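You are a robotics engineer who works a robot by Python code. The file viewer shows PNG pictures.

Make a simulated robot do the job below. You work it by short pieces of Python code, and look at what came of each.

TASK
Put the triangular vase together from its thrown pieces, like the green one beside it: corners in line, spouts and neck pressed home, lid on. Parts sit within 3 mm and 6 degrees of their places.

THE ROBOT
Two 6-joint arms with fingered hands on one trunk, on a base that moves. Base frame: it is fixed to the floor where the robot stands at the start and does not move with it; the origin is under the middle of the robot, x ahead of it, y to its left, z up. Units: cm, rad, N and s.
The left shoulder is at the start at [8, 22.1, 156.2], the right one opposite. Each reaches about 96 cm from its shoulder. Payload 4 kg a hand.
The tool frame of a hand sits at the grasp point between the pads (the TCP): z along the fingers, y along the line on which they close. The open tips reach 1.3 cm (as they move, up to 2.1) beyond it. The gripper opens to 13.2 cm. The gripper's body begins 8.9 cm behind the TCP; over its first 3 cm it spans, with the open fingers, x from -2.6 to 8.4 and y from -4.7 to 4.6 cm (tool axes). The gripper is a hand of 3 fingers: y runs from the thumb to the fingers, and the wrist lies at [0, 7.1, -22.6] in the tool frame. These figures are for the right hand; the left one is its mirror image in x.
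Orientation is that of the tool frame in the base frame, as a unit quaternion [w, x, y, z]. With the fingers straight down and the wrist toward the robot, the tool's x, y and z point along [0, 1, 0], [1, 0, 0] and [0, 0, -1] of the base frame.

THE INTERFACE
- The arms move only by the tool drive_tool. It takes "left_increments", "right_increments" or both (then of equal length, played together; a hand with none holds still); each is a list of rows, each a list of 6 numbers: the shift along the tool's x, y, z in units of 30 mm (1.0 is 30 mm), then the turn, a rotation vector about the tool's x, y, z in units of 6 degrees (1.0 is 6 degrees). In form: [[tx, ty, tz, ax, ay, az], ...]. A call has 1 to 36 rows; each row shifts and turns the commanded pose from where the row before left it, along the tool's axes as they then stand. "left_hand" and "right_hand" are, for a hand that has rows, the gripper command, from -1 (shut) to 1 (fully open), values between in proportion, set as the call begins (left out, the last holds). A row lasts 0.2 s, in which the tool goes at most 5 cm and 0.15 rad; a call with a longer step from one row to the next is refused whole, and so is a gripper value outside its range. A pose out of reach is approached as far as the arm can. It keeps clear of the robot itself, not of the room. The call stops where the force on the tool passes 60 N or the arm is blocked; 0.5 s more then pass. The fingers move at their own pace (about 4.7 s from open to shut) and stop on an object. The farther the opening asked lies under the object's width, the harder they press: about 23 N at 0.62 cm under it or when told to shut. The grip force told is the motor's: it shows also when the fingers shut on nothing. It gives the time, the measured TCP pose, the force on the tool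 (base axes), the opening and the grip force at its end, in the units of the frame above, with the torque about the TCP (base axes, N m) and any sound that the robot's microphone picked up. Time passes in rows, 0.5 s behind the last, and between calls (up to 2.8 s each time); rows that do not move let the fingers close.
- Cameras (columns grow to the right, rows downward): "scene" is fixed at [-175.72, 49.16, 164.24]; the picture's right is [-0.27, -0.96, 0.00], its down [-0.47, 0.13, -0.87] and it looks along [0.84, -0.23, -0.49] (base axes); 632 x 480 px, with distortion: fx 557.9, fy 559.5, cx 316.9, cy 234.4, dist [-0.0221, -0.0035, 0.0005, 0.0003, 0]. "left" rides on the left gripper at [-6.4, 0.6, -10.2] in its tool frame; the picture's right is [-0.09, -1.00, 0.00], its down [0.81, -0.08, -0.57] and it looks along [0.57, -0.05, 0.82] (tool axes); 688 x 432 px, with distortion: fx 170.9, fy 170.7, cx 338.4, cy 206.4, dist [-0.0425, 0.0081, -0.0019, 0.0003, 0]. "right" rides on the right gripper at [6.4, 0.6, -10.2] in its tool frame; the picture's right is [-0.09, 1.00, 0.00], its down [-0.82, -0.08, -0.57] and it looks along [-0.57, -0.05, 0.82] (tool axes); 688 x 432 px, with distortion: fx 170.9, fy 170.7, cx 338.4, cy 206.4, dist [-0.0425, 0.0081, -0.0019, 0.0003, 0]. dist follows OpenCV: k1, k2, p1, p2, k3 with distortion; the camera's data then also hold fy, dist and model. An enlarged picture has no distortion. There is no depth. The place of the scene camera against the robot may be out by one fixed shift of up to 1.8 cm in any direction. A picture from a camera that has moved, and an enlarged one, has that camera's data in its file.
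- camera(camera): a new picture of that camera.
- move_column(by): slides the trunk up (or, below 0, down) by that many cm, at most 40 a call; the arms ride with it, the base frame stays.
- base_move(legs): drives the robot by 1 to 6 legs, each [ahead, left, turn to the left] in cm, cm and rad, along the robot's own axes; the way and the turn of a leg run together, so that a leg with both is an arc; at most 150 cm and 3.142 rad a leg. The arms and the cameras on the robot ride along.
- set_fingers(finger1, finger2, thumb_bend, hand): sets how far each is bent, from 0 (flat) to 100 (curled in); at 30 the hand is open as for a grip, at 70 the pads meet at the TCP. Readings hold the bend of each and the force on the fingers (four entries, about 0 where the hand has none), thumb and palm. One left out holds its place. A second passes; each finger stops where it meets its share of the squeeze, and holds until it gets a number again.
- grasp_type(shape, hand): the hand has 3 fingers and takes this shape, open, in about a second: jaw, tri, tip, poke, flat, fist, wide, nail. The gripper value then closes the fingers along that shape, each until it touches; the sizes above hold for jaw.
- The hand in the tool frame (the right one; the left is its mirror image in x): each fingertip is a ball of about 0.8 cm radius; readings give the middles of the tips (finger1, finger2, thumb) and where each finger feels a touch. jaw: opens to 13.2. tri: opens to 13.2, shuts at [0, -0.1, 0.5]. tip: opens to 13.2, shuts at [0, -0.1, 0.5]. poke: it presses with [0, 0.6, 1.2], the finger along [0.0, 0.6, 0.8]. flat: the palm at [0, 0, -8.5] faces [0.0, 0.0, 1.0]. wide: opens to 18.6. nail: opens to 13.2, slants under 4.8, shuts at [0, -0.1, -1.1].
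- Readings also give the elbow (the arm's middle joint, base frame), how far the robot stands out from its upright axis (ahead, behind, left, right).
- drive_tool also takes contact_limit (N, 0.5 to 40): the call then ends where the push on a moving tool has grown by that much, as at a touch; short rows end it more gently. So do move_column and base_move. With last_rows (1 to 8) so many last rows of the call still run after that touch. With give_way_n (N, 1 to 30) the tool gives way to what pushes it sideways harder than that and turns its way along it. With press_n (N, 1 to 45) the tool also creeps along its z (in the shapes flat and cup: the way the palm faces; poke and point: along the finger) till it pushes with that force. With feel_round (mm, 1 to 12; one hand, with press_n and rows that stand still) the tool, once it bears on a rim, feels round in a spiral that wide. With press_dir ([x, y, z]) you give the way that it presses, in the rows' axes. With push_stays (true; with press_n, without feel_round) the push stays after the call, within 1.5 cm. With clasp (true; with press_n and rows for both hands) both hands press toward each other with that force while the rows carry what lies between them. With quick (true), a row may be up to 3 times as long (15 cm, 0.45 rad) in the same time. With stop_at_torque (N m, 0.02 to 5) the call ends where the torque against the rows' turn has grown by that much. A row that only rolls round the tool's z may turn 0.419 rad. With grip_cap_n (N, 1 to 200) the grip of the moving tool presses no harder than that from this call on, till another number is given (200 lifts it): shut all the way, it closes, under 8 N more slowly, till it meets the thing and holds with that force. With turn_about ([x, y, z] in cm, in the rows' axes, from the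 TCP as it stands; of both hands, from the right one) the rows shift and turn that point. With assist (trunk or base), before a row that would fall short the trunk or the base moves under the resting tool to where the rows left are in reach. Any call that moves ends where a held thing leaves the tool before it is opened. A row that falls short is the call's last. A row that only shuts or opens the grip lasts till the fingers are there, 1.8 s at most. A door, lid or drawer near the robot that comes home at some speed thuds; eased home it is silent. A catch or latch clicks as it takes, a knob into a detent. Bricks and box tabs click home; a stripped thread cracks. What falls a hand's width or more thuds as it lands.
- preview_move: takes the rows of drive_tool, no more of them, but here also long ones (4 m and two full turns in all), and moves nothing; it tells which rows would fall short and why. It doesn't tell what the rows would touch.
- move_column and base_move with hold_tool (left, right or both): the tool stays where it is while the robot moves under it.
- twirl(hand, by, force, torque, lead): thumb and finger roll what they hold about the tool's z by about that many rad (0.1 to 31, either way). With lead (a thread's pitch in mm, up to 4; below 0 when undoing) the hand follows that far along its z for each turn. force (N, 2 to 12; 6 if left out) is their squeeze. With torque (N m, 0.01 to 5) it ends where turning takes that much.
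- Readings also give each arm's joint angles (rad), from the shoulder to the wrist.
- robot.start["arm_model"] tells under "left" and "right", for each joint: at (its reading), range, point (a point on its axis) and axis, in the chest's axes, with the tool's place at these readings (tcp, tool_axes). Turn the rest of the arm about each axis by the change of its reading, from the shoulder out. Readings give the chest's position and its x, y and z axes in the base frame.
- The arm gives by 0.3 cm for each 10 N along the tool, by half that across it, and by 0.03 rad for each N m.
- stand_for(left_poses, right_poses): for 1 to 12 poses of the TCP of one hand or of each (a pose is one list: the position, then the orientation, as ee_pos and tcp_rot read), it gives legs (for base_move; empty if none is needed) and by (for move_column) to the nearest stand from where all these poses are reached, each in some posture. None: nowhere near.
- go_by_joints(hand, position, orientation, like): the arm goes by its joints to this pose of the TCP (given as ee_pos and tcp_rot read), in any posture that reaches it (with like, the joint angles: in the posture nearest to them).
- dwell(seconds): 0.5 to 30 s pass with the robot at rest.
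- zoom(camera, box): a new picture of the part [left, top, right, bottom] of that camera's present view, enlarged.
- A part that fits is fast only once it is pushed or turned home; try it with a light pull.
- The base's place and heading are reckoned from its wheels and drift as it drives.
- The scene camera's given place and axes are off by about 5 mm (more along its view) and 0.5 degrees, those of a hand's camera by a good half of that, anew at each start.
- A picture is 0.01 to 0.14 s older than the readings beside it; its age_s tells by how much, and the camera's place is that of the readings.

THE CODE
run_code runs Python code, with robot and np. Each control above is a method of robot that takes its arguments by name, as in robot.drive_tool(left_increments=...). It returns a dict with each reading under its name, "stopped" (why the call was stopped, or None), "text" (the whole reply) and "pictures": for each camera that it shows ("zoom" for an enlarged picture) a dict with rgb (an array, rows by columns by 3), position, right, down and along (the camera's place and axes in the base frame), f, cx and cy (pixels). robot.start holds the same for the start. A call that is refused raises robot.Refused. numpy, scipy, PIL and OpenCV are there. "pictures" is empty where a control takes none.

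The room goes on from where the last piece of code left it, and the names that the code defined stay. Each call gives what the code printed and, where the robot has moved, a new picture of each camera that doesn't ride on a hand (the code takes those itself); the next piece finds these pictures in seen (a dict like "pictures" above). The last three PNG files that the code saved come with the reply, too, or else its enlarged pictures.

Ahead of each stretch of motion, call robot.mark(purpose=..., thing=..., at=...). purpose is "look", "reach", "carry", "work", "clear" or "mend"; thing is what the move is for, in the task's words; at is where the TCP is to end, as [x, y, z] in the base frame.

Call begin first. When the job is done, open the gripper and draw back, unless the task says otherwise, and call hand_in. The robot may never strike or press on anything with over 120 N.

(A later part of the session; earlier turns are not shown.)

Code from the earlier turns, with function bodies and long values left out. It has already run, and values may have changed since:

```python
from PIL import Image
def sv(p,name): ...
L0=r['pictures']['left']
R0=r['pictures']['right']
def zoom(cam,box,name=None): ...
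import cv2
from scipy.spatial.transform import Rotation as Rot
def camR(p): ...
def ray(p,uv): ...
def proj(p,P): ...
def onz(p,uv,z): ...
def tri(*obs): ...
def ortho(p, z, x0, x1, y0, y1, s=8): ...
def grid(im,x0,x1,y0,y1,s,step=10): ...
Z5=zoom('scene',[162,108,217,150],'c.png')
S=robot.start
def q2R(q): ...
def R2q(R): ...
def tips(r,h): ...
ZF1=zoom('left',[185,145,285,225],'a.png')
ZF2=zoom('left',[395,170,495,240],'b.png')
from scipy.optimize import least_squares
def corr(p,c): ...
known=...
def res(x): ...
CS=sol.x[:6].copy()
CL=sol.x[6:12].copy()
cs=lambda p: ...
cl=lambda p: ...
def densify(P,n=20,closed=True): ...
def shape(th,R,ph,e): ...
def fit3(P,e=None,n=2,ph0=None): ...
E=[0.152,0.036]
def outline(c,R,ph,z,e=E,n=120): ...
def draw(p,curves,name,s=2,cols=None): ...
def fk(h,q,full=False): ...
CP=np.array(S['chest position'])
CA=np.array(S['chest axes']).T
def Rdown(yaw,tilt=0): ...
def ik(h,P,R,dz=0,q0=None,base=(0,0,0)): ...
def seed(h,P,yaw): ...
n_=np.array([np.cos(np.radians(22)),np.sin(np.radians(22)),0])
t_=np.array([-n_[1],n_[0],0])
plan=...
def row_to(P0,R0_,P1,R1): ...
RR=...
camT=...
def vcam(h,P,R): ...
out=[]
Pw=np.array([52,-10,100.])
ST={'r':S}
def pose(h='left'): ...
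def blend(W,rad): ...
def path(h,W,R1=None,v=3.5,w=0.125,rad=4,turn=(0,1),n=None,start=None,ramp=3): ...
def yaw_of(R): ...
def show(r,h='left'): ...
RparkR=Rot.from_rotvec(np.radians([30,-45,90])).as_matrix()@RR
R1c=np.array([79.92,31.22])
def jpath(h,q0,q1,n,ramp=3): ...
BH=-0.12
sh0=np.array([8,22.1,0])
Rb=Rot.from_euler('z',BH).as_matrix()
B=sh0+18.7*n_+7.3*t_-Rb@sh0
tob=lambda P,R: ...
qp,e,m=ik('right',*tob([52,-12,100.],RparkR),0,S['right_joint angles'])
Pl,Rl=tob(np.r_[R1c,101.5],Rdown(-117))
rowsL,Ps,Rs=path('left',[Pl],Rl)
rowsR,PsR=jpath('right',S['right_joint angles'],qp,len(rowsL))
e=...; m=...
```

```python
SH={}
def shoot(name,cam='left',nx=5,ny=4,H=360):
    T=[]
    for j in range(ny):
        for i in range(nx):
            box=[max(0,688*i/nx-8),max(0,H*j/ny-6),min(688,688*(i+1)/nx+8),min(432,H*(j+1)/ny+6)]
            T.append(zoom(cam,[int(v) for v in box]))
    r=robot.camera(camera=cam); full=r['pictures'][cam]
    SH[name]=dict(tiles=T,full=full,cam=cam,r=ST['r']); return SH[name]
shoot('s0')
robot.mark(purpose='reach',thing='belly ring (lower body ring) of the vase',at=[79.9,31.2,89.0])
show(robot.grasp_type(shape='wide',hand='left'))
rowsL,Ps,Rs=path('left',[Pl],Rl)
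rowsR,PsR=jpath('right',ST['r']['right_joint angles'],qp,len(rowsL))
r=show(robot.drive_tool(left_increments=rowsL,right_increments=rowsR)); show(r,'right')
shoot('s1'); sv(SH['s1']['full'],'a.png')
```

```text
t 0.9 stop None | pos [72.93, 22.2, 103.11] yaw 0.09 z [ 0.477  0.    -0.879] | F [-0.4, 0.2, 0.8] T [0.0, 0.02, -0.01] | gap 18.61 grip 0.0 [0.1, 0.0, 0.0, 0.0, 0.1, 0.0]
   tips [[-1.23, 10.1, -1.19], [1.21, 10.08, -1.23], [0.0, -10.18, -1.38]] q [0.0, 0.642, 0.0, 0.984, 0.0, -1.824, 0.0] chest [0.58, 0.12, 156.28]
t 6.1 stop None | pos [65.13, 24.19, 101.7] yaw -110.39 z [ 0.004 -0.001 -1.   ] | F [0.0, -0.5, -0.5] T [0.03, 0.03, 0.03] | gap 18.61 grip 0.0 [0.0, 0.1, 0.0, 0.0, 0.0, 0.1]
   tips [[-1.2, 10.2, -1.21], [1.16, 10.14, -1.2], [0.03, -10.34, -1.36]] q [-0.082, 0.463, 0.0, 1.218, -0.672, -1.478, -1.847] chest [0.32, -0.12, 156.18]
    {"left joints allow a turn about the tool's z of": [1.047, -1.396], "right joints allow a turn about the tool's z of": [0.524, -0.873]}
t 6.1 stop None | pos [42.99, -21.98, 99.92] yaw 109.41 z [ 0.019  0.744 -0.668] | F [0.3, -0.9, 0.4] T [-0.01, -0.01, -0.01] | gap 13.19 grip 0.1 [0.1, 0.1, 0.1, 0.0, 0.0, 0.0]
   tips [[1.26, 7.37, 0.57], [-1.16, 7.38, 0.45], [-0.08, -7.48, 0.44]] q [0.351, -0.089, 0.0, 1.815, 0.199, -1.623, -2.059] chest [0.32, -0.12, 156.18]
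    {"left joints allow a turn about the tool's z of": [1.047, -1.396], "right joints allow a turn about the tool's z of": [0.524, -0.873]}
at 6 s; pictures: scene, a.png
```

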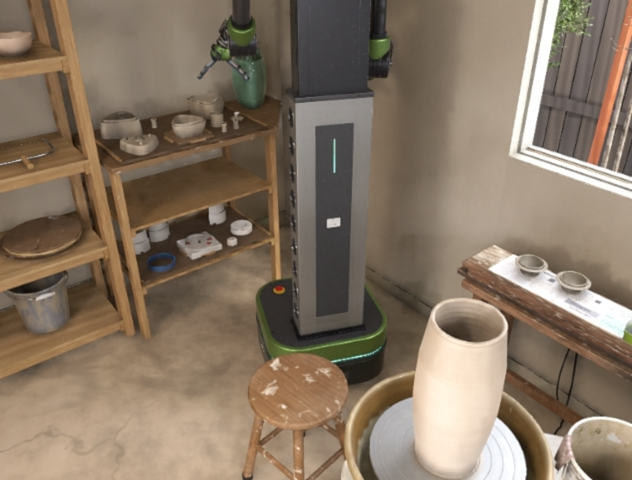

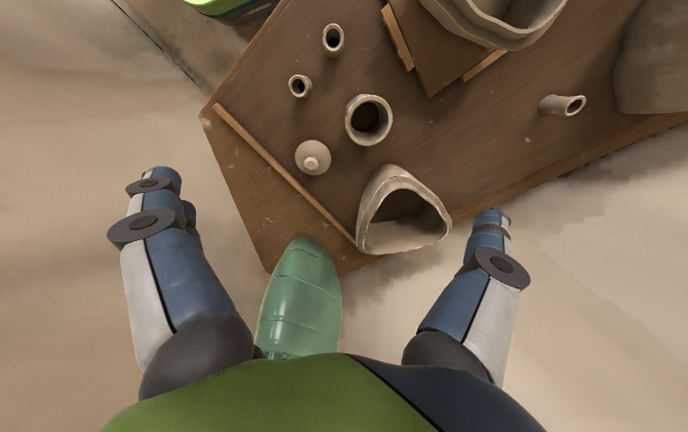

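```python
Z9=zoom('scene',[188,15,278,88],'a.png')
Rr=robot.camera(camera='right')['pictures']['right']; sv(Rr,'b.png')
print(ST['r']['text'])
print(proj(cs(Z9),tips(ST['r'],'left')))
```

```text
time: 6.1
left_ee_pos: [65.13, 24.19, 101.7]
left_tcp_rot: [0.0, 0.984, -0.177, 0.002]
left_ft_force: [0.0, -0.5, -0.5]
left_torque: [0.03, 0.03, 0.03]
left_finger_gap: 18.61
left_gripper_force: 0.0
left_shape: wide
left_bend: [2.0, 2.0, 17.0]
left_finger forces: [0.0, 0.1, 0.0, 0.0, 0.0, 0.1]
left_fingertips: [[-1.2, 10.2, -1.21], [1.16, 10.14, -1.2], [0.03, -10.34, -1.36]]
left_joint angles: [-0.082, 0.463, 0.0, 1.218, -0.672, -1.478, -1.847]
left_elbow: [28.23, 20.15, 124.2]
right_ee_pos: [42.99, -21.98, 99.92]
right_tcp_rot: [0.056, -0.102, 0.908, 0.404]
right_ft_force: [0.3, -0.9, 0.4]
right_torque: [-0.01, -0.01, -0.01]
right_finger_gap: 13.19
right_gripper_force: 0.1
right_shape: jaw
right_bend: [30.0, 30.0, 30.0]
right_finger forces: [0.1, 0.1, 0.1, 0.0, 0.0, 0.0]
right_fingertips: [[1.26, 7.37, 0.57], [-1.16, 7.38, 0.45], [-0.08, -7.48, 0.44]]
right_joint angles: [0.351, -0.089, 0.0, 1.815, 0.199, -1.623, -2.059]
right_elbow: [8.54, -21.84, 118.71]
left joints allow a turn about the tool's z of: [1.047, -1.396]
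right joints allow a turn about the tool's z of: [0.524, -0.873]
trunk travel left (down, up): [-81.5, 2.5]
robot x, y, heading: [0.07, 0.12, -0.001]
stands out: [70.1, 29.0, 35.4, 39.6]
chest position: [0.32, -0.12, 156.18]
chest axes: [[1.0, 0.0, -0.0023], [0.0, 1.0, 0.0002], [0.0023, -0.0002, 1.0]]
[[404.552 423.573]
 [410.733 414.323]
 [ 99.902 409.525]]
at 6 s; pictures: a.png, b.png
```

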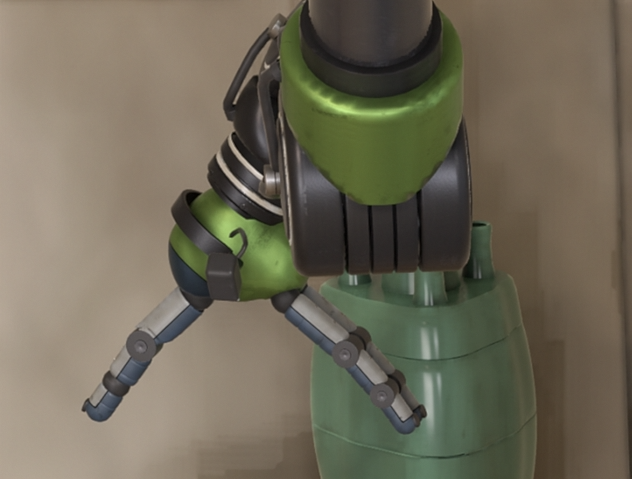

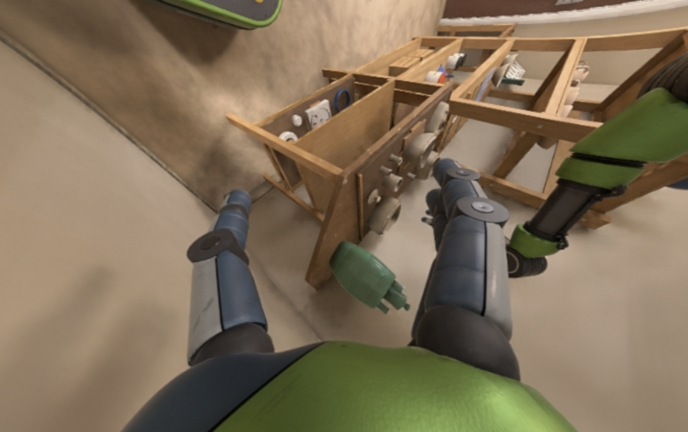

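```python
ZF3=zoom('left',[95,150,235,260],'a.png'); ZF4=zoom('left',[430,195,560,305],'b.png')
def intool(p,uv,x,r,h='left'):
    o,d=ray(p,uv); R=q2R(r[h+'_tcp_rot']); o=R.T@(o-r[h+'_ee_pos']); d=R.T@d; return o+d*(x-o[0])/d[0]
print('jaw finger',intool(cl(ZF1),(85,352),-2.35,S),intool(cl(ZF1),(205,158),-2.25,S))
print('jaw thumb',intool(cl(L0),(467,248),-1.15,S),intool(cl(ZF2),(335,300),0,S))
F=SH['s1']['full']
print('wide finger',intool(cl(F),(144,222),-2.35,ST['r']),intool(cl(F),(148,183),-2.25,ST['r']))
print('wide thumb',intool(cl(F),(503,266),-1.15,ST['r']))
for uv,x in (((283,300),-2.2),((346,354),-2.3),((382,395),-2.2),((405,421),-1.2),((198,291),-1),((141,346),-1.1),((115,382),0),((98,408),0)): print(intool(cs(Z9),uv,x,ST['r']))
```

```text
jaw finger [-2.35   5.6   -5.337] [-2.25   6.742 -2.282]
jaw thumb [-1.15  -5.588 -5.138] [ 0.    -6.989 -1.559]
wide finger [-2.35   6.247 -6.108] [-2.25   8.367 -3.661]
wide thumb [-1.15  -6.623 -5.992]
[-2.2    3.051 -9.171]
[-2.3    6.913 -5.872]
[-2.2    9.059 -3.281]
[-1.2   10.24  -1.378]
[-1.    -2.758 -9.355]
[-1.1   -6.828 -5.816]
[ 0.    -9.125 -3.185]
[  0.    -10.448  -1.465]
at 6 s; pictures: a.png, b.png
```

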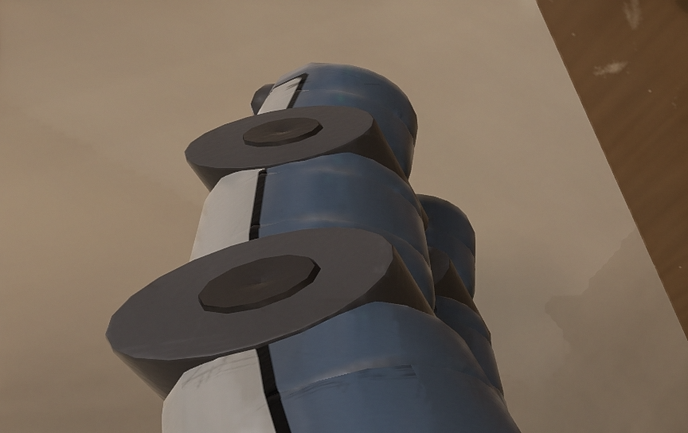

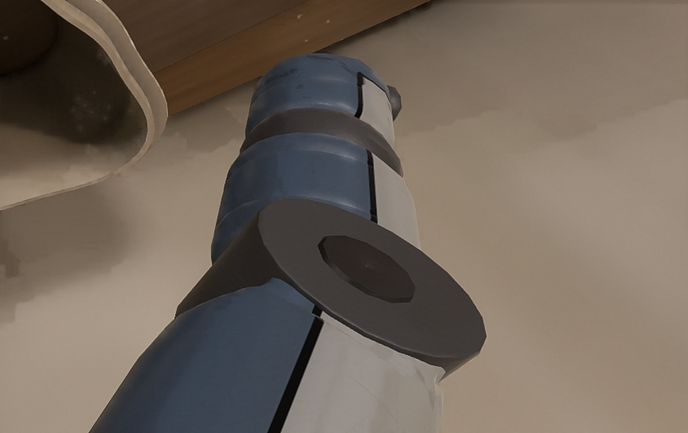

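```python
leg=Rot.from_euler('z',-BH/2).as_matrix()@B
r=show(robot.base_move(legs=[[float(leg[0]),float(leg[1]),BH]])); print(r['robot x, y, heading'])
shoot('s2'); sv(SH['s2']['full'],'a.png')
Rr=robot.camera(camera='right')['pictures']['right']; sv(Rr,'b.png')
Z10=zoom('scene',[90,30,290,182],'c.png')
```

```text
t 8.6 stop None | pos [79.05, 31.3, 101.57] yaw -116.93 z [ 0.004 -0.001 -1.   ] | F [-0.3, -0.5, 0.5] T [0.03, -0.02, -0.01] | gap 18.61 grip 0.1 [0.0, 0.1, 0.1, 0.0, 0.1, 0.0]
   tips [[-1.2, 10.2, -1.21], [1.16, 10.14, -1.2], [0.03, -10.34, -1.36]] q [-0.082, 0.461, 0.0, 1.22, -0.672, -1.478, -1.847] chest [11.96, 14.56, 156.14]
[11.56, 14.64, -0.112]
at 9 s; pictures: scene, a.png, b.png, c.png
```

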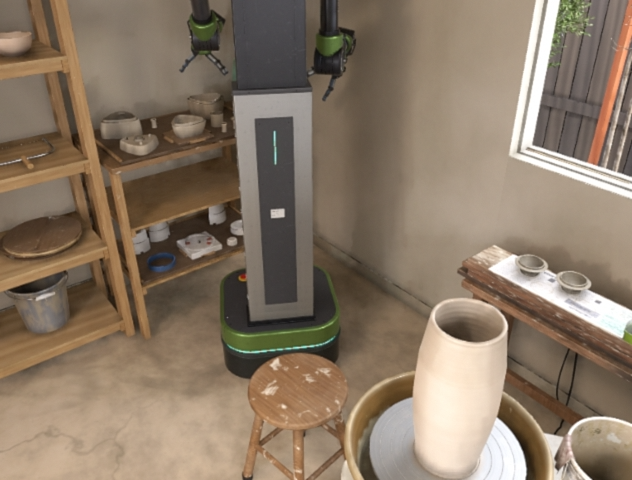

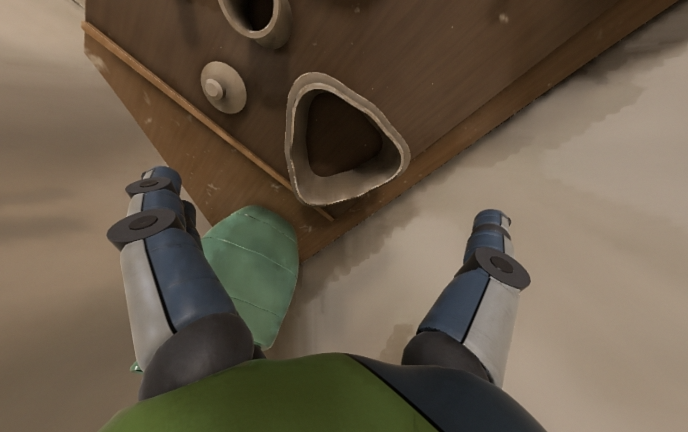

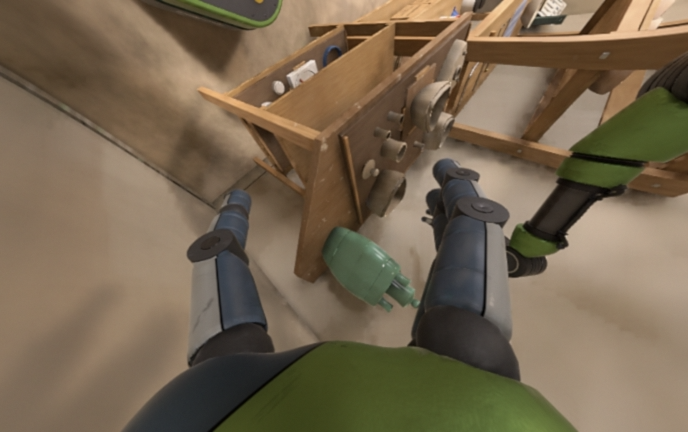

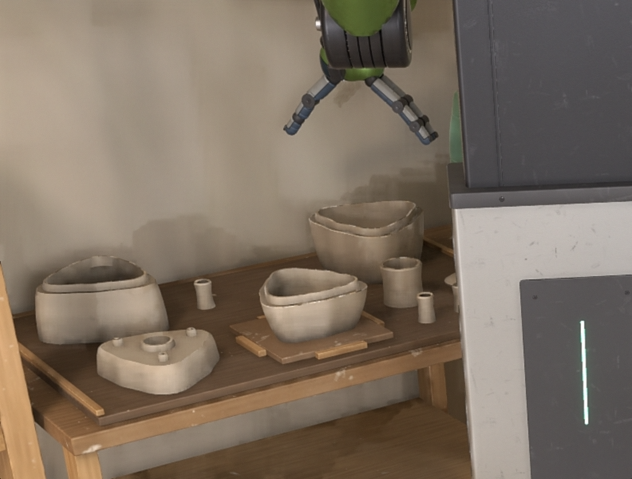

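```python
CAL={'left':CL.copy(),'right':np.zeros(6),'scene':CS.copy()}
ADJ={}   # per shot world correction (dx,dy,dz,rx,ry,rz) about the camera
def adj(p,a):
    q=dict(p); q['position']=np.array(p['position'])+a[:3]; q['right'],q['down'],q['along']=(Rot.from_rotvec(a[3:]).as_matrix()@camR(p)).T; return q
def cams(name):
    s=SH[name]; return [adj(corr(t,CAL[s['cam']]),ADJ.get(name,np.zeros(6))) for t in s['tiles']]
def sample(T,P):
    sh=P.shape[:-1]; q=(P.reshape(-1,3)-T[0]['position'])@camR(T[0]); ok=q[:,2]>.1; z=np.where(ok,q[:,2],1); a=q[:,0]/z; b=q[:,1]/z
    out=np.zeros((len(q),3),np.float32); W=np.zeros(len(q),np.float32)
    for t in T:
        H_,W_=t['rgb'].shape[:2]; u=a*t['f']+t['cx']; v=b*t['f']+t['cy']
        w=np.minimum(np.minimum(u-1,W_-2-u),np.minimum(v-1,H_-2-v)); m=(w>0)&ok
        if not m.any(): continue
        w=(np.minimum(w[m],40)/40)**2*(t['f']/500)**4
        n=m.sum(); pad=(-n)%1000
        uu=np.r_[u[m],np.zeros(pad)].astype(np.float32).reshape(-1,1000); vv=np.r_[v[m],np.zeros(pad)].astype(np.float32).reshape(-1,1000)
        out[m]+=cv2.remap(t['rgb'].astype(np.float32),uu,vv,cv2.INTER_CUBIC).reshape(-1,3)[:n]*w[:,None]; W[m]+=w
    return (out/np.maximum(W,1e-9)[:,None]).reshape(*sh,3)
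def omos(name,z,b,s):
    x0,x1,y0,y1=b; X,Y=np.meshgrid(x1-np.arange(int((x1-x0)*s))/s,y1-np.arange(int((y1-y0)*s))/s,indexing='ij')
    return np.clip(sample(cams(name),np.stack([X,Y,np.full(X.shape,z)],-1)),0,255).astype(np.uint8)
def bright(im,g=0.7): return (255*(im/255.)**g).astype(np.uint8)
b=(45,95,5,65)
for k,n in zip('abc',('s0','s1','s2')): Image.fromarray(bright(omos(n,83.1,b,16))).save(k+'.png')
```

```text
at 9 s; pictures: a.png, b.png, c.png
```

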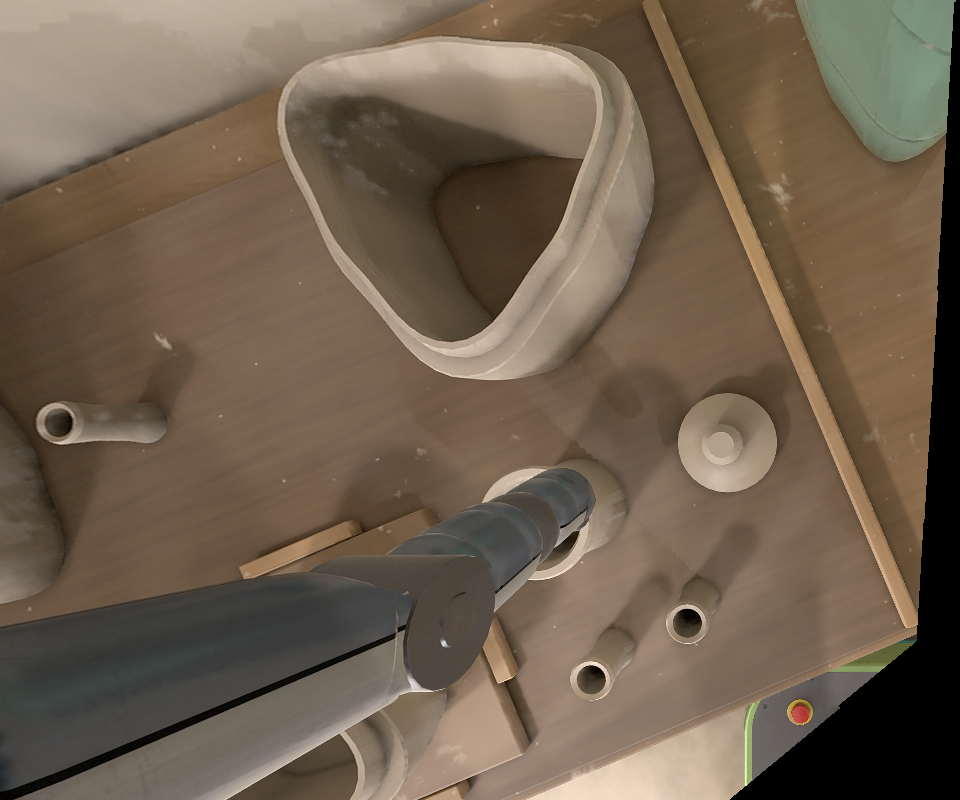

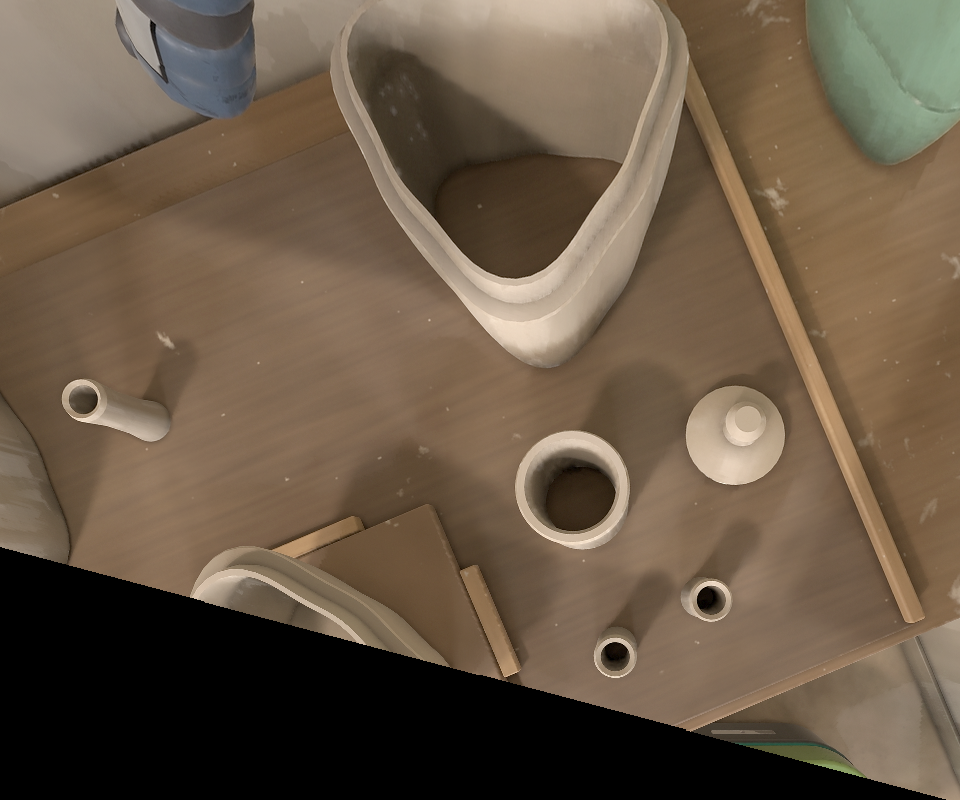

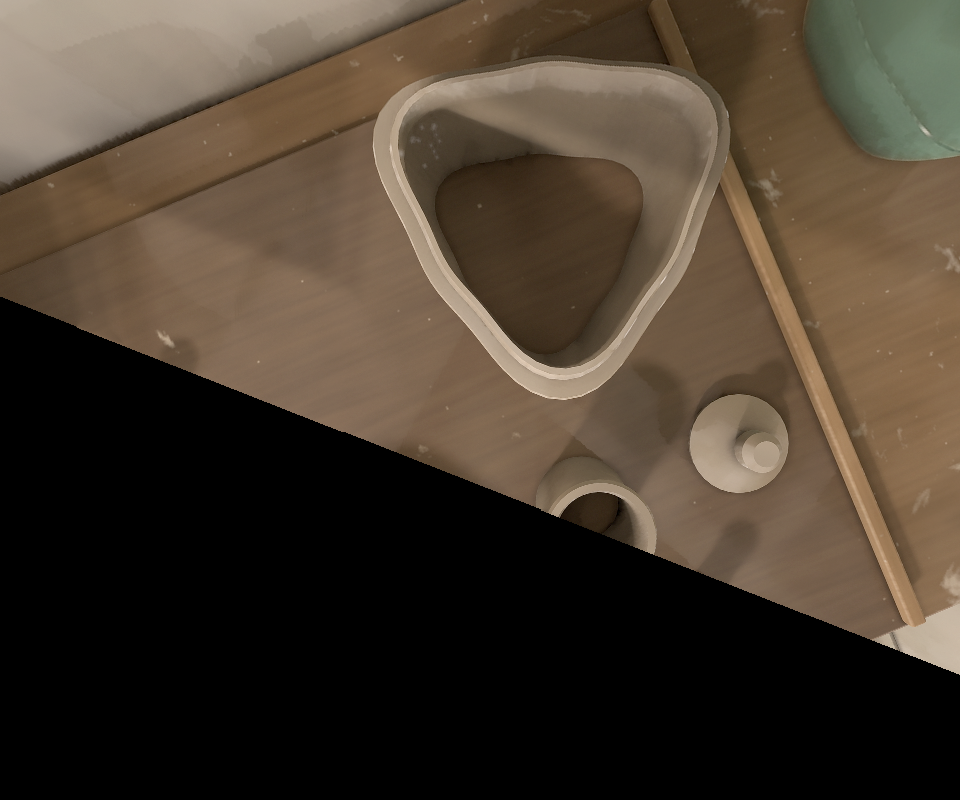

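```python
from scipy import ndimage as ndi
BB=(30,100,0,85); SS=25; ZB=83.1
HP={}
def prep(name):
    im=omos(name,ZB,BB,SS).astype(np.float32); g=np.log(im.sum(2)+20); valid=ndi.binary_erosion(im.sum(2)>0,iterations=18)
    hp=cv2.GaussianBlur(g,(0,0),1.3)-cv2.GaussianBlur(g,(0,0),5)
    lo=cv2.GaussianBlur(im,(0,0),3); wood=(lo[...,0]>1.15*lo[...,1])&(lo[...,0]>25)
    wood=cv2.blur(wood.astype(np.float32),(35,35))>.9
    HP[name]=dict(hp=hp,ok=valid&wood,cam=cams(name)[0])
def px2w(rc): return np.array([BB[1]-rc[0]/SS,BB[3]-rc[1]/SS,ZB])
def todir(name,rc):
    c=HP[name]['cam']; d=(px2w(rc)-c['position'])@camR(c); return d/np.linalg.norm(d)
def tracks(names,thr=.72,h=14,sr=28):
    TR=[]; used={n:[] for n in names}
    for a in names:
        A=HP[a]; m=(A['hp']==ndi.maximum_filter(A['hp'],21))&(A['hp']>.045)&A['ok']
        for r,c in zip(*np.nonzero(m)):
            if min(r,c)<h+sr or r>=m.shape[0]-h-sr-1 or c>=m.shape[1]-h-sr-1: continue
            if any(abs(r-u[0])+abs(c-u[1])<12 for u in used[a]): continue
            t={a:(r,c)}; T=A['hp'][r-h:r+h+1,c-h:c+h+1]
            for b_ in names:
                if b_==a or not HP[b_]['ok'][r,c]: continue
                M=cv2.matchTemplate(HP[b_]['hp'][r-h-sr:r+h+sr+1,c-h-sr:c+h+sr+1],T,cv2.TM_CCOEFF_NORMED)
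                i,j=np.unravel_index(M.argmax(),M.shape)
                if M[i,j]<thr or min(i,j)==0 or max(i,j)==2*sr: continue
                di=.5*(M[i-1,j]-M[i+1,j])/(M[i-1,j]-2*M[i,j]+M[i+1,j]); dj=.5*(M[i,j-1]-M[i,j+1])/(M[i,j-1]-2*M[i,j]+M[i,j+1])
                t[b_]=(r+i+di-sr,c+j+dj-sr)
            if len(t)>1:
                for n in t: used[n].append(t[n])
                TR.append({n:todir(n,t[n]) for n in t})
    return TR
PRE=('s0','s1')
def bundle(names,TR,verbose=True):
    def unpack(x):
        c=x[:6]; dr=x[6:9]; A={}
        for i,n in enumerate(names):
            a=x[9+6*i:15+6*i].copy()
            if n in PRE:
                p=SH[n]['tiles'][0]['position']; a[:3]+=[dr[0]-dr[2]*(p[1]-14),dr[1]+dr[2]*(p[0]-12),0]; a[5]+=dr[2]
            A[n]=a
        return c,A
    Mk=np.array([[n in t for n in names] for t in TR]); D=np.array([[t.get(n,[0,0,1.]) for n in names] for t in TR])
    def geo(x):
        c,A=unpack(x); C=[adj(corr({k:v for k,v in SH[n]['tiles'][0].items() if k!='rgb'},c),A[n]) for n in names]
        O=np.array([k['position'] for k in C]); Rm=np.array([camR(k) for k in C]); d=np.einsum('nij,tnj->tni',Rm,D)
        M=(np.eye(3)-d[...,None]*d[...,None,:])*Mk[...,None,None]
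        Z=np.diag([0,0,2e-4]); X=np.linalg.solve(M.sum(1)+Z,(np.einsum('tnij,nj->ti',M,O)+Z@[0,0,83])[...,None])[...,0]
        return X,np.einsum('tnij,tnj->tni',M,X[:,None]-O)
    def f(x):
        X,e=geo(x); e=e[Mk]/0.012; nn=np.linalg.norm(e,axis=1,keepdims=True); e=e*np.sqrt(np.log1p(nn**2/2)*2/np.maximum(nn**2,1e-12))
        kn=[np.cross(P-o,d)/0.1 for c,p,uv,P in known if c=='l' for o,d in [ray(corr(p,x[:6]),uv)]]
        return np.r_[e.ravel(),np.ravel(kn),x[:3]/.2,x[3:6]/.004,x[6:9]/[.3,.3,.005],(x[9:].reshape(-1,6)/[.025,.025,.025,.001,.001,.001]).ravel()]
    s=least_squares(f,np.r_[CAL['left'],np.zeros(3+6*len(names))],x_scale='jac'); X,e=geo(s.x)
    sd=np.sqrt(np.diag(np.linalg.inv(s.jac.T@s.jac)))
    en=np.linalg.norm(e,axis=2)
    if verbose:
        print('cal',s.x[:3],s.x[3:6]*1000,'sd',sd[:3],sd[3:6]*1000,'drift',s.x[6:9],'n',len(TR),Mk.sum(0),'med',np.median(en[Mk]).round(4))
        for i,n in enumerate(names): print(n,s.x[9+6*i:12+6*i],s.x[12+6*i:15+6*i]*1000)
    return (*unpack(s.x),X,en.max(1))
for n in ('s0','s1','s2'): prep(n)
TR=tracks(['s0','s1','s2']); c,A,X,en=bundle(['s0','s1','s2'],TR)
g=(en<.03)&(abs(X[:,2]-83.1)<.5); print(np.sort(X[en<.03,2]).round(2))
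print(np.linalg.lstsq(np.c_[np.ones(g.sum()),X[g,:2]-[65,40]],X[g,2],rcond=None)[0]*[1,1000,1000])
```

```text
cal [0.154 0.725 0.861] [ 5.168 -5.79  10.23 ] sd [0.034 0.055 0.084] [1.039 1.516 3.006] drift [ 1.688  1.124 -0.   ] n 626 [526 550 495] med 0.0956
s0 [-0.07   0.06  -0.029] [0.443 1.398 0.433]
s1 [ 0.082 -0.053 -0.002] [ 0.434 -1.193 -0.581]
s2 [-0.012 -0.008  0.031] [-1.584  0.074  0.381]
[85.34 85.36 85.46 85.5  85.5  85.56 85.56 85.57 85.57 85.57 85.57 85.57 85.57 85.57 85.57 85.57 85.58 85.58 85.58 85.58 85.58 85.58 85.58 85.58 85.58 85.58
 85.58 85.58 85.58 85.59 85.59 85.59 85.59 85.59 85.59 85.59 85.59 85.59 85.59 85.6  85.6  85.6  85.6  85.6  85.6  85.6  85.6  85.6  85.6  85.6  85.6  85.61
 85.61 85.61 85.61 85.61 85.61 85.61 85.61 85.61 85.61 85.61 85.61 85.62 85.62 85.62 85.62 85.62 85.62 85.62 85.62 85.62 85.62 85.62 85.62 85.62 85.62 85.63
 85.63 85.63 85.63 85.63 85.63 85.63 85.63 85.63 85.63 85.63 85.63 85.63 85.64 85.64 85.64 85.64 85.64 85.64 85.64 85.64 85.65 85.65 85.65 85.65 85.65 85.66
 85.66 85.66 85.66 85.67 85.67 85.67 85.67 85.68 85.68 85.68 85.69 85.7  85.71 85.71 85.72 85.73 85.81 85.83 86.41 86.53 86.57 86.6  86.62 86.65 86.66 86.67
 86.68 86.68 86.69 86.69 86.7  86.71 86.71 86.71 86.71 86.71 86.71 86.71 86.71 86.71 86.71 86.71 86.71 86.72 86.72 86.72 86.72 86.72 86.72 86.72 86.72 86.72
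 86.73 86.74 86.74 86.74 86.74 86.74 86.75 86.75 86.75 86.75 86.76 86.77 86.77 86.78 86.79 86.79 86.8  86.81 86.81 86.81 86.81 86.82 86.82 86.82 86.83 86.84
 86.85 86.87 86.89 86.9  86.93 86.97 86.98 86.98 87.04 87.05 87.11 87.12 87.2  87.22 87.25 87.25 87.25 87.28 87.37 87.41 87.44 87.44 87.45 87.52 87.57 87.59
 87.61 87.61 87.63 87.63 87.63 87.64 87.64 87.64 87.64 87.64 87.67 87.68 87.68 87.68 87.68 87.69 87.69 87.7  87.72 87.74 88.51]
[0. 0. 0.]
at 9 s; pictures: none, as the robot has not moved
```

```python
def tracks(names,thr=.7,h=9,sr=22):
    TR=[]; used={n:[] for n in names}
    for a in names:
        A=HP[a]; m=(A['hp']==ndi.maximum_filter(A['hp'],21))&(A['hp']>.04)&A['ok']
        for r,c in zip(*np.nonzero(m)):
            if min(r,c)<h+sr or r>=m.shape[0]-h-sr-1 or c>=m.shape[1]-h-sr-1: continue
            if any(abs(r-u[0])+abs(c-u[1])<12 for u in used[a]): continue
            t={a:(r,c)}; T=A['hp'][r-h:r+h+1,c-h:c+h+1]
            G=np.array(np.gradient(T)).reshape(2,-1); ev=np.linalg.eigvalsh(G@G.T)
            if ev[0]<.35*ev[1] or T.min()<-.7*T.max(): continue
            for b_ in names:
                if b_==a or not HP[b_]['ok'][r,c]: continue
                M=cv2.matchTemplate(HP[b_]['hp'][r-h-sr:r+h+sr+1,c-h-sr:c+h+sr+1],T,cv2.TM_CCOEFF_NORMED)
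                i,j=np.unravel_index(M.argmax(),M.shape)
                if M[i,j]<thr or min(i,j)==0 or max(i,j)==2*sr: continue
                if HP[b_]['hp'][r+i-sr,c+j-sr]<.35*T[h,h]: continue
                di=.5*(M[i-1,j]-M[i+1,j])/(M[i-1,j]-2*M[i,j]+M[i+1,j]); dj=.5*(M[i,j-1]-M[i,j+1])/(M[i,j-1]-2*M[i,j]+M[i,j+1])
                t[b_]=(r+i+di-sr,c+j+dj-sr)
            if len(t)>1:
                for n in t: used[n].append(t[n])
                TR.append({n:todir(n,t[n]) for n in t})
    return TR
def bundle(names,TR,verbose=True,sig=.0006):
    def unpack(x):
        c=x[:6]; dr=x[6:9]; A={}
        for i,n in enumerate(names):
            a=x[9+6*i:15+6*i].copy()
            if n in PRE:
                p=SH[n]['tiles'][0]['position']; a[:3]+=[dr[0]-dr[2]*(p[1]-14),dr[1]+dr[2]*(p[0]-12),0]; a[5]+=dr[2]
            A[n]=a
        return c,A
    Mk=np.array([[n in t for n in names] for t in TR]); D=np.array([[t.get(n,[0,0,1.]) for n in names] for t in TR])
    def geo(x):
        c,A=unpack(x); C=[adj(corr({k:v for k,v in SH[n]['tiles'][0].items() if k!='rgb'},c),A[n]) for n in names]
        O=np.array([k['position'] for k in C]); Rm=np.array([camR(k) for k in C]); d=np.einsum('nij,tnj->tni',Rm,D)
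        M=(np.eye(3)-d[...,None]*d[...,None,:])*Mk[...,None,None]
        Z=np.diag([0,0,1e-5]); w=np.ones(Mk.shape)
        for it in range(2):
            Mw=M*w[...,None,None]
            X=np.linalg.solve(Mw.sum(1)+Z,(np.einsum('tnij,nj->ti',Mw,O)+Z@[0,0,83])[...,None])[...,0]
            V=X[:,None]-O; L=np.linalg.norm(V,axis=2); w=(30/L)**2
        return X,np.einsum('tnij,tnj->tni',M,V/L[...,None])
    def f(x):
        X,e=geo(x); e=e[Mk]/sig; nn=np.linalg.norm(e,axis=1,keepdims=True); e=e*np.sqrt(np.log1p(nn**2/2)*2/np.maximum(nn**2,1e-12))
        kn=[np.cross(P-o,d)/0.1 for c,p,uv,P in known if c=='l' for o,d in [ray(corr(p,x[:6]),uv)]]
        return np.r_[e.ravel(),np.ravel(kn),x[:3]/.2,x[3:6]/.004,x[6:9]/[.3,.3,.005],(x[9:].reshape(-1,6)/[.025,.025,.025,.001,.001,.001]).ravel()]
    s=least_squares(f,np.r_[CAL['left'],np.zeros(3+6*len(names))],x_scale='jac'); X,e=geo(s.x)
    sd=np.sqrt(np.diag(np.linalg.inv(s.jac.T@s.jac)))
    en=np.linalg.norm(e,axis=2)
    if verbose:
        print('cal',s.x[:3],s.x[3:6]*1000,'sd',sd[:3],sd[3:6]*1000,'drift',s.x[6:9],'n',len(TR),Mk.sum(0),'med mrad',(1000*np.median(en[Mk])).round(3))
        for i,n in enumerate(names): print(n,s.x[9+6*i:12+6*i],s.x[12+6*i:15+6*i]*1000)
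    return (*unpack(s.x),X,en.max(1))
def calibrate(names):
    for n in names: prep(n)
    TR=tracks(names); c,A,X,en=bundle(names,TR,False,.001)
    TR=[t for t,e,x in zip(TR,en,X) if e<.002 and 80.5<x[2]<85]; c,A,X,en=bundle(names,TR)
    zz=X[:,2]; print(np.sort(zz).round(2))
    on=(X@n_>56)&(X@n_<93)&(X@t_>-11)&(X@t_<48); z0=np.median(zz[on]); g=on&(abs(zz-z0)<.3)
    print('board',np.linalg.lstsq(np.c_[np.ones(g.sum()),X[g,:2]-[65,40]],X[g,2],rcond=None)[0]*[1,1000,1000])
    return c,A
c,A=calibrate(['s0','s1','s2'])
```

```text
cal [ 0.002 -0.031  0.167] [ 1.142 -0.57  -0.987] sd [0.039 0.056 0.085] [1.112 1.603 3.128] drift [ 0.045  0.069 -0.001] n 107 [ 84 103  87] med mrad 0.078
s0 [ 0.007  0.004 -0.028] [-0.436  0.33   0.09 ]
s1 [-0.007 -0.004 -0.005] [ 0.513 -0.222 -0.332]
s2 [-0.    -0.     0.033] [-0.931  0.205  0.073]
[81.83 81.84 81.84 81.84 81.84 81.85 81.85 81.85 81.85 81.86 81.87 81.87 81.88 81.88 81.88 81.89 81.89 81.89 81.89 81.89 81.9  81.9  81.9  81.9  81.9  81.9
 81.9  81.9  81.9  81.9  81.9  81.91 81.91 81.91 81.91 81.91 81.91 81.91 81.91 81.91 81.91 81.91 81.91 81.91 81.91 81.92 81.92 81.92 81.92 81.92 81.92 81.92
 81.92 81.92 81.92 81.92 81.92 81.92 81.92 81.92 81.92 81.92 81.93 81.93 81.93 81.93 81.93 81.93 81.93 81.93 81.94 81.94 81.99 82.01 83.05 83.06 83.06 83.07
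 83.07 83.07 83.08 83.08 83.08 83.09 83.09 83.09 83.09 83.09 83.09 83.09 83.09 83.09 83.1  83.1  83.1  83.11 83.11 83.12 83.12 83.12 83.13 83.25 83.52 83.72
 84.08 84.41 84.57]
board [83.096 -0.813 -2.1  ]
at 9 s; pictures: none, as the robot has not moved
```

```python
CAL['left']=c; ADJ.update(A)
def edges(T,C,win=.25,sign=0,step=.01,mode='lum'):
    tg=np.roll(C,-1,0)-np.roll(C,1,0); nr=np.c_[tg[:,1],-tg[:,0],0*tg[:,0]]; nr/=np.linalg.norm(nr,axis=1,keepdims=True)
    s=np.arange(-win-.1,win+.1,step); P=C[:,None]+nr[:,None]*s[None,:,None]; I=sample(T,P)
    ok=(I.sum(2)>0).all(1); g=np.log(np.maximum(I.sum(2),0)+20) if mode=='lum' else np.log((np.maximum(I[...,2],0)+5)/(np.maximum(I[...,0],0)+5))
    d=ndi.gaussian_filter1d(g,2.5,axis=1,order=1)/step; d=abs(d) if sign==0 else d*sign
    d[:,abs(s)>win]=0; k=d.argmax(1); i=np.arange(len(C))
    return P[i,k],d[i,k]*ok
def fitring(shots,c,R,ph,z,sign=-1,win=.25,fitz=False,e=None,arcs=None,thr=.8,nE=2,mode='lum',quiet=False):
    x=np.r_[c[:2],R,np.radians(ph),z,(E+[0]*9)[:nE]]; e0=E if e is None or e=='fit' else e
    for w in (win,win/2,.08):
        obs=[]
        ee=list(x[5:]) if e=='fit' else e0
        for n in shots:
            T=cams(n); C=outline(x[:2],x[2],x[3],x[4],ee,n=240); P,sg=edges(T,C,w,sign,mode=mode); m=sg>thr
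            if arcs and n in arcs:
                th=np.arange(240)*1.5; m&=np.any([((th-a)%360)<=((b-a)%360) for a,b in arcs[n]],0)
            obs.append((T[0]['position'],P[m]))
        def f(y):
            r=[]
            for o,P in obs:
                Q=o+(P-o)*((y[4]-o[2])/(P[:,2:]-o[2])); d=Q[:,:2]-y[:2]
                r.append(np.hypot(*d.T)-shape(np.arctan2(d[:,1],d[:,0]),y[2],y[3],y[5:] if e=='fit' else e0))
            return np.r_[np.concatenate(r),(y[4]-z)*(.003 if fitz else 1000),(y-x)*1e-4]
        if fitz: s=least_squares(f,x,loss='cauchy',f_scale=.03); x=s.x
        else:
            s=least_squares(lambda y:f(np.insert(y,4,z)),np.delete(x,4),loss='cauchy',f_scale=.03); x=np.insert(s.x,4,z)
    if not quiet: print(shots,'c',x[:2],'R %.3f ph %.2f z %.3f'%(x[2],np.degrees(x[3]),x[4]),x[5:] if e=='fit' else '','n',[len(o[1]) for o in obs],'mad %.3f'%np.median(abs(s.fun)))
    return x
def odraw(name,z,c,half,curves,fn,s=40,g=.7):
    b=(c[0]-half,c[0]+half,c[1]-half,c[1]+half); im=bright(omos(name,z,b,s),g); o=cams(name)[0]['position']
    cols=[(255,0,0),(0,255,0),(0,128,255),(255,255,0),(255,0,255),(0,255,255)]
    for i,C in enumerate(curves):
        C=np.atleast_2d(C); Q=o+(C-o)*((z-o[2])/(C[:,2:]-o[2]))
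        for q in Q: cv2.circle(im,(int(round((b[3]-q[1])*s)),int(round((b[1]-q[0])*s))),1,cols[i%6],-1)
    Image.fromarray(im).save(fn)
xo=fitring(['s2'],R1c,7.75,63,90.3,win=.3,e='fit')
xi=fitring(['s2'],R1c,6.1,63,83.1,sign=1,win=.3,e='fit')
xl=fitring(['s0','s1','s2'],R1c,6.5,63,91.27,sign=1,win=.15,e='fit',fitz=True)
ol=lambda x,n=90:outline(x[:2],x[2],x[3],x[4],list(x[5:]),n)
odraw('s2',90.3,R1c,11,[ol(xo),ol(xi),ol(xl)],'a.png'); odraw('s1',90.3,R1c-[2,0],12,[ol(xo),ol(xi),ol(xl)],'b.png')
```

```text
['s2'] c [79.991 31.213] R 7.745 ph 62.81 z 90.300 [0.149 0.039] n [237] mad 0.001
['s2'] c [79.991 31.208] R 6.038 ph 62.73 z 83.100 [0.149 0.039] n [238] mad 0.007
['s0', 's1', 's2'] c [80.008 31.21 ] R 6.477 ph 62.76 z 91.267 [0.149 0.039] n [164, 165, 169] mad 0.002
at 9 s; pictures: a.png, b.png
```

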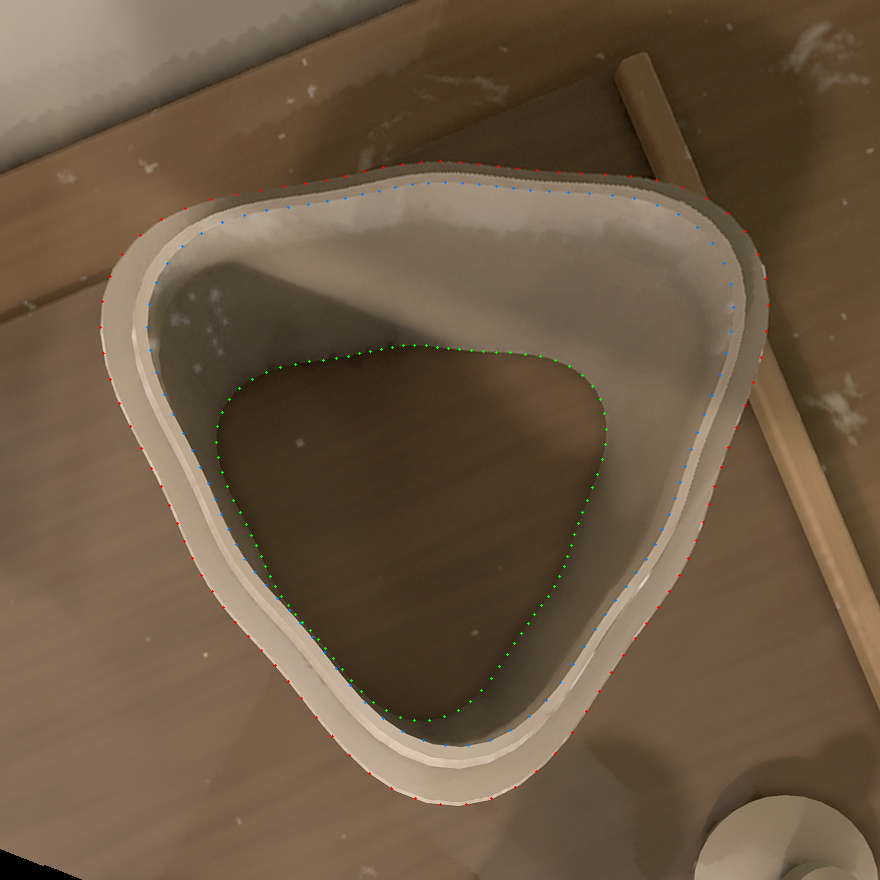

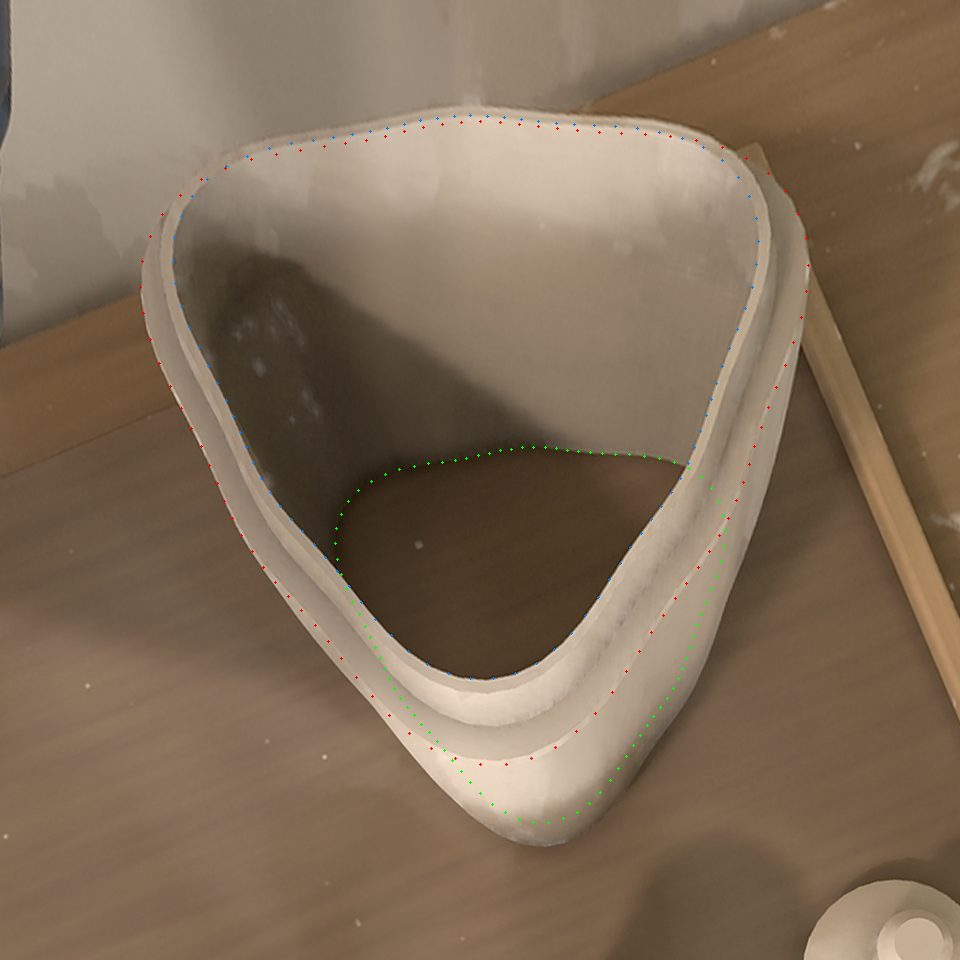

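```python
E[:]=[0.149,0.039]
xo=fitring(['s1','s2'],xo[:2],7.745,62.8,90.3,win=.1,sign=0,fitz=True,arcs={'s1':[(60,300)]})
xf=fitring(['s0','s1'],[53.35,42.25],5.5,24.5,90.35,sign=1,win=.2,fitz=True,arcs={'s0':[(130,270)],'s1':[(315,40)]})
xfo=fitring(['s0','s1'],xf[:2],6.75,24.5,89.35,sign=-1,win=.2,fitz=True,arcs={'s0':[(150,260)],'s1':[(300,50)]})
odraw('s0',90.3,xf[:2],10,[ol(xf),ol(xfo)],'a.png'); odraw('s1',90.3,xf[:2],10,[ol(xf),ol(xfo)],'b.png')
U=lambda a:np.array([np.cos(np.radians(a)),np.sin(np.radians(a)),0])
G1=np.r_[79.99,31.21,89.4]+1.15*U(62.8)
rows,Ps,Rs=path('left',[G1+[0,0,5],G1],Rdown(-117.2),v=2.2)
print(G1,len(rows),robot.preview_move(left_increments=rows)['text'])
```

```text
['s1', 's2'] c [80.   31.21] R 7.756 ph 62.85 z 90.271  n [145, 237] mad 0.009
['s0', 's1'] c [53.734 41.448] R 5.372 ph 23.10 z 90.931  n [28, 39] mad 0.013
['s0', 's1'] c [53.757 41.381] R 6.886 ph 30.22 z 88.997  n [30, 8] mad 0.016
[80.516 32.233 89.4  ] 9 every row is in reach
left fingertips at the last pose, as now bent (base frame): [[74.9, 23.7, 90.6], [77.0, 22.6, 90.6], [85.3, 41.4, 90.8]]
at 9 s; pictures: scene, a.png, b.png
```

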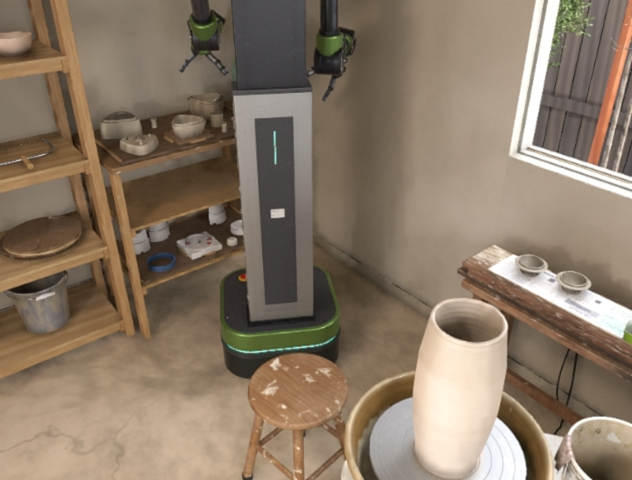

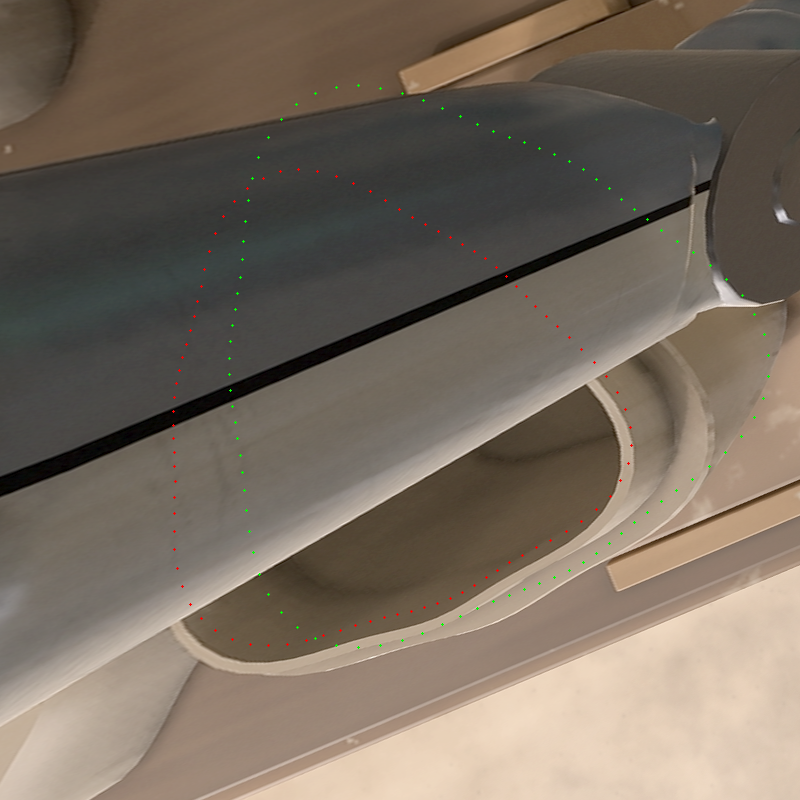

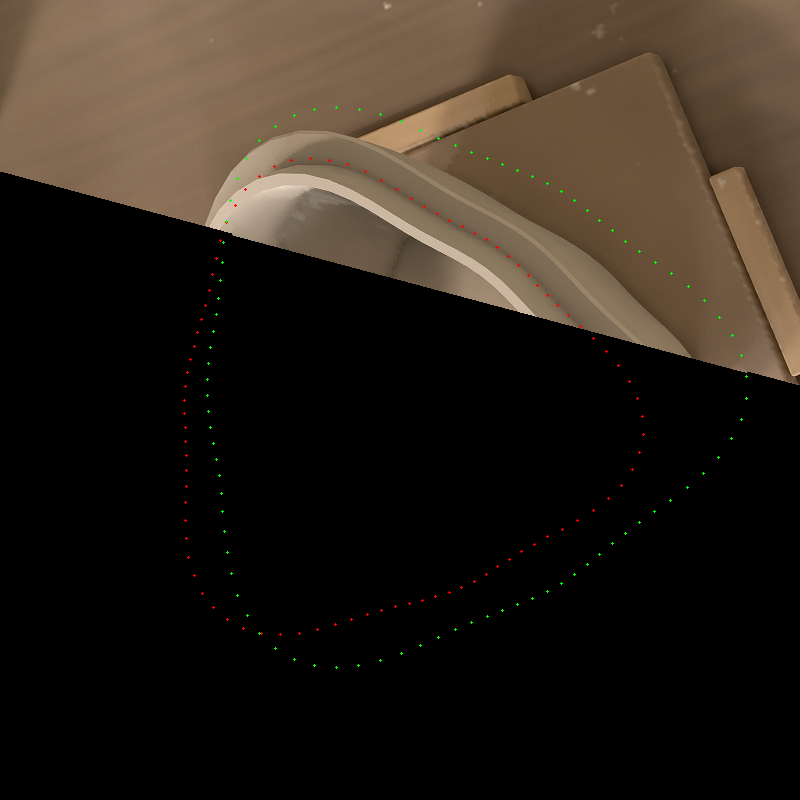

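```python
def o2w(c,half,s,z,uv): return np.array([[c[0]+half-v/s,c[1]+half-u/s,z] for u,v in uv])
pa=o2w(xf,10,40,90.3,[(590,385),(612,415),(620,460),(612,495),(580,530),(520,570),(450,615),(380,640),(310,655),(260,663),(215,650),(188,622)])
pb=o2w(xf,10,40,90.3,[(240,218),(262,192),(295,185),(340,195),(400,230),(460,262),(500,295)])
def toz(n,P,z):
    o=cams(n)[0]['position']; return o+(P-o)*((z-o[2])/(P[:,2:]-o[2]))
for z in (90,90.2,90.4,90.6,90.8):
    x,f=fit3(np.vstack([toz('s0',pa,z),toz('s1',pb,z)]),e=E,ph0=.4); print(z,x,np.degrees(x[3]),f.std())
x,f=fit3(np.vstack([toz('s0',pa,90.4),toz('s1',pb,90.4)]),e=E,ph0=.4)
xf=fitring(['s0','s1'],x[:2],x[2],np.degrees(x[3]),90.4,sign=1,win=.15,fitz=True,arcs={'s0':[(130,270)],'s1':[(315,40)]})
xfo=fitring(['s0','s1'],xf[:2],6.75,np.degrees(xf[3]),xf[4]-1,sign=-1,win=.12,fitz=True,arcs={'s0':[(150,260)],'s1':[(300,50)]})
odraw('s0',90.3,xf[:2],10,[ol(xf),ol(xfo)],'a.png'); odraw('s1',90.3,xf[:2],10,[ol(xf),ol(xfo)],'b.png')
draw(cs(Z5),[ol(xf),ol(xfo)],'c.png',s=1)
```

```text
90 [52.687 42.696  5.621  0.383] 21.970910551251855 0.11807865884346891
90.2 [52.791 42.463  5.543  0.393] 22.511242971093836 0.0908056386505299
90.4 [52.896 42.232  5.465  0.402] 23.059870683281375 0.06992258533390974
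90.6 [53.    42.001  5.389  0.412] 23.617765816034492 0.06236931882579744
90.8 [53.104 41.771  5.313  0.422] 24.185951845067372 0.07254686648600715
['s0', 's1'] c [52.966 42.183] R 5.443 ph 22.82 z 90.510  n [90, 52] mad 0.001
['s0', 's1'] c [52.955 42.228] R 6.746 ph 22.82 z 89.486  n [74, 69] mad 0.001
at 9 s; pictures: a.png, b.png, c.png
```

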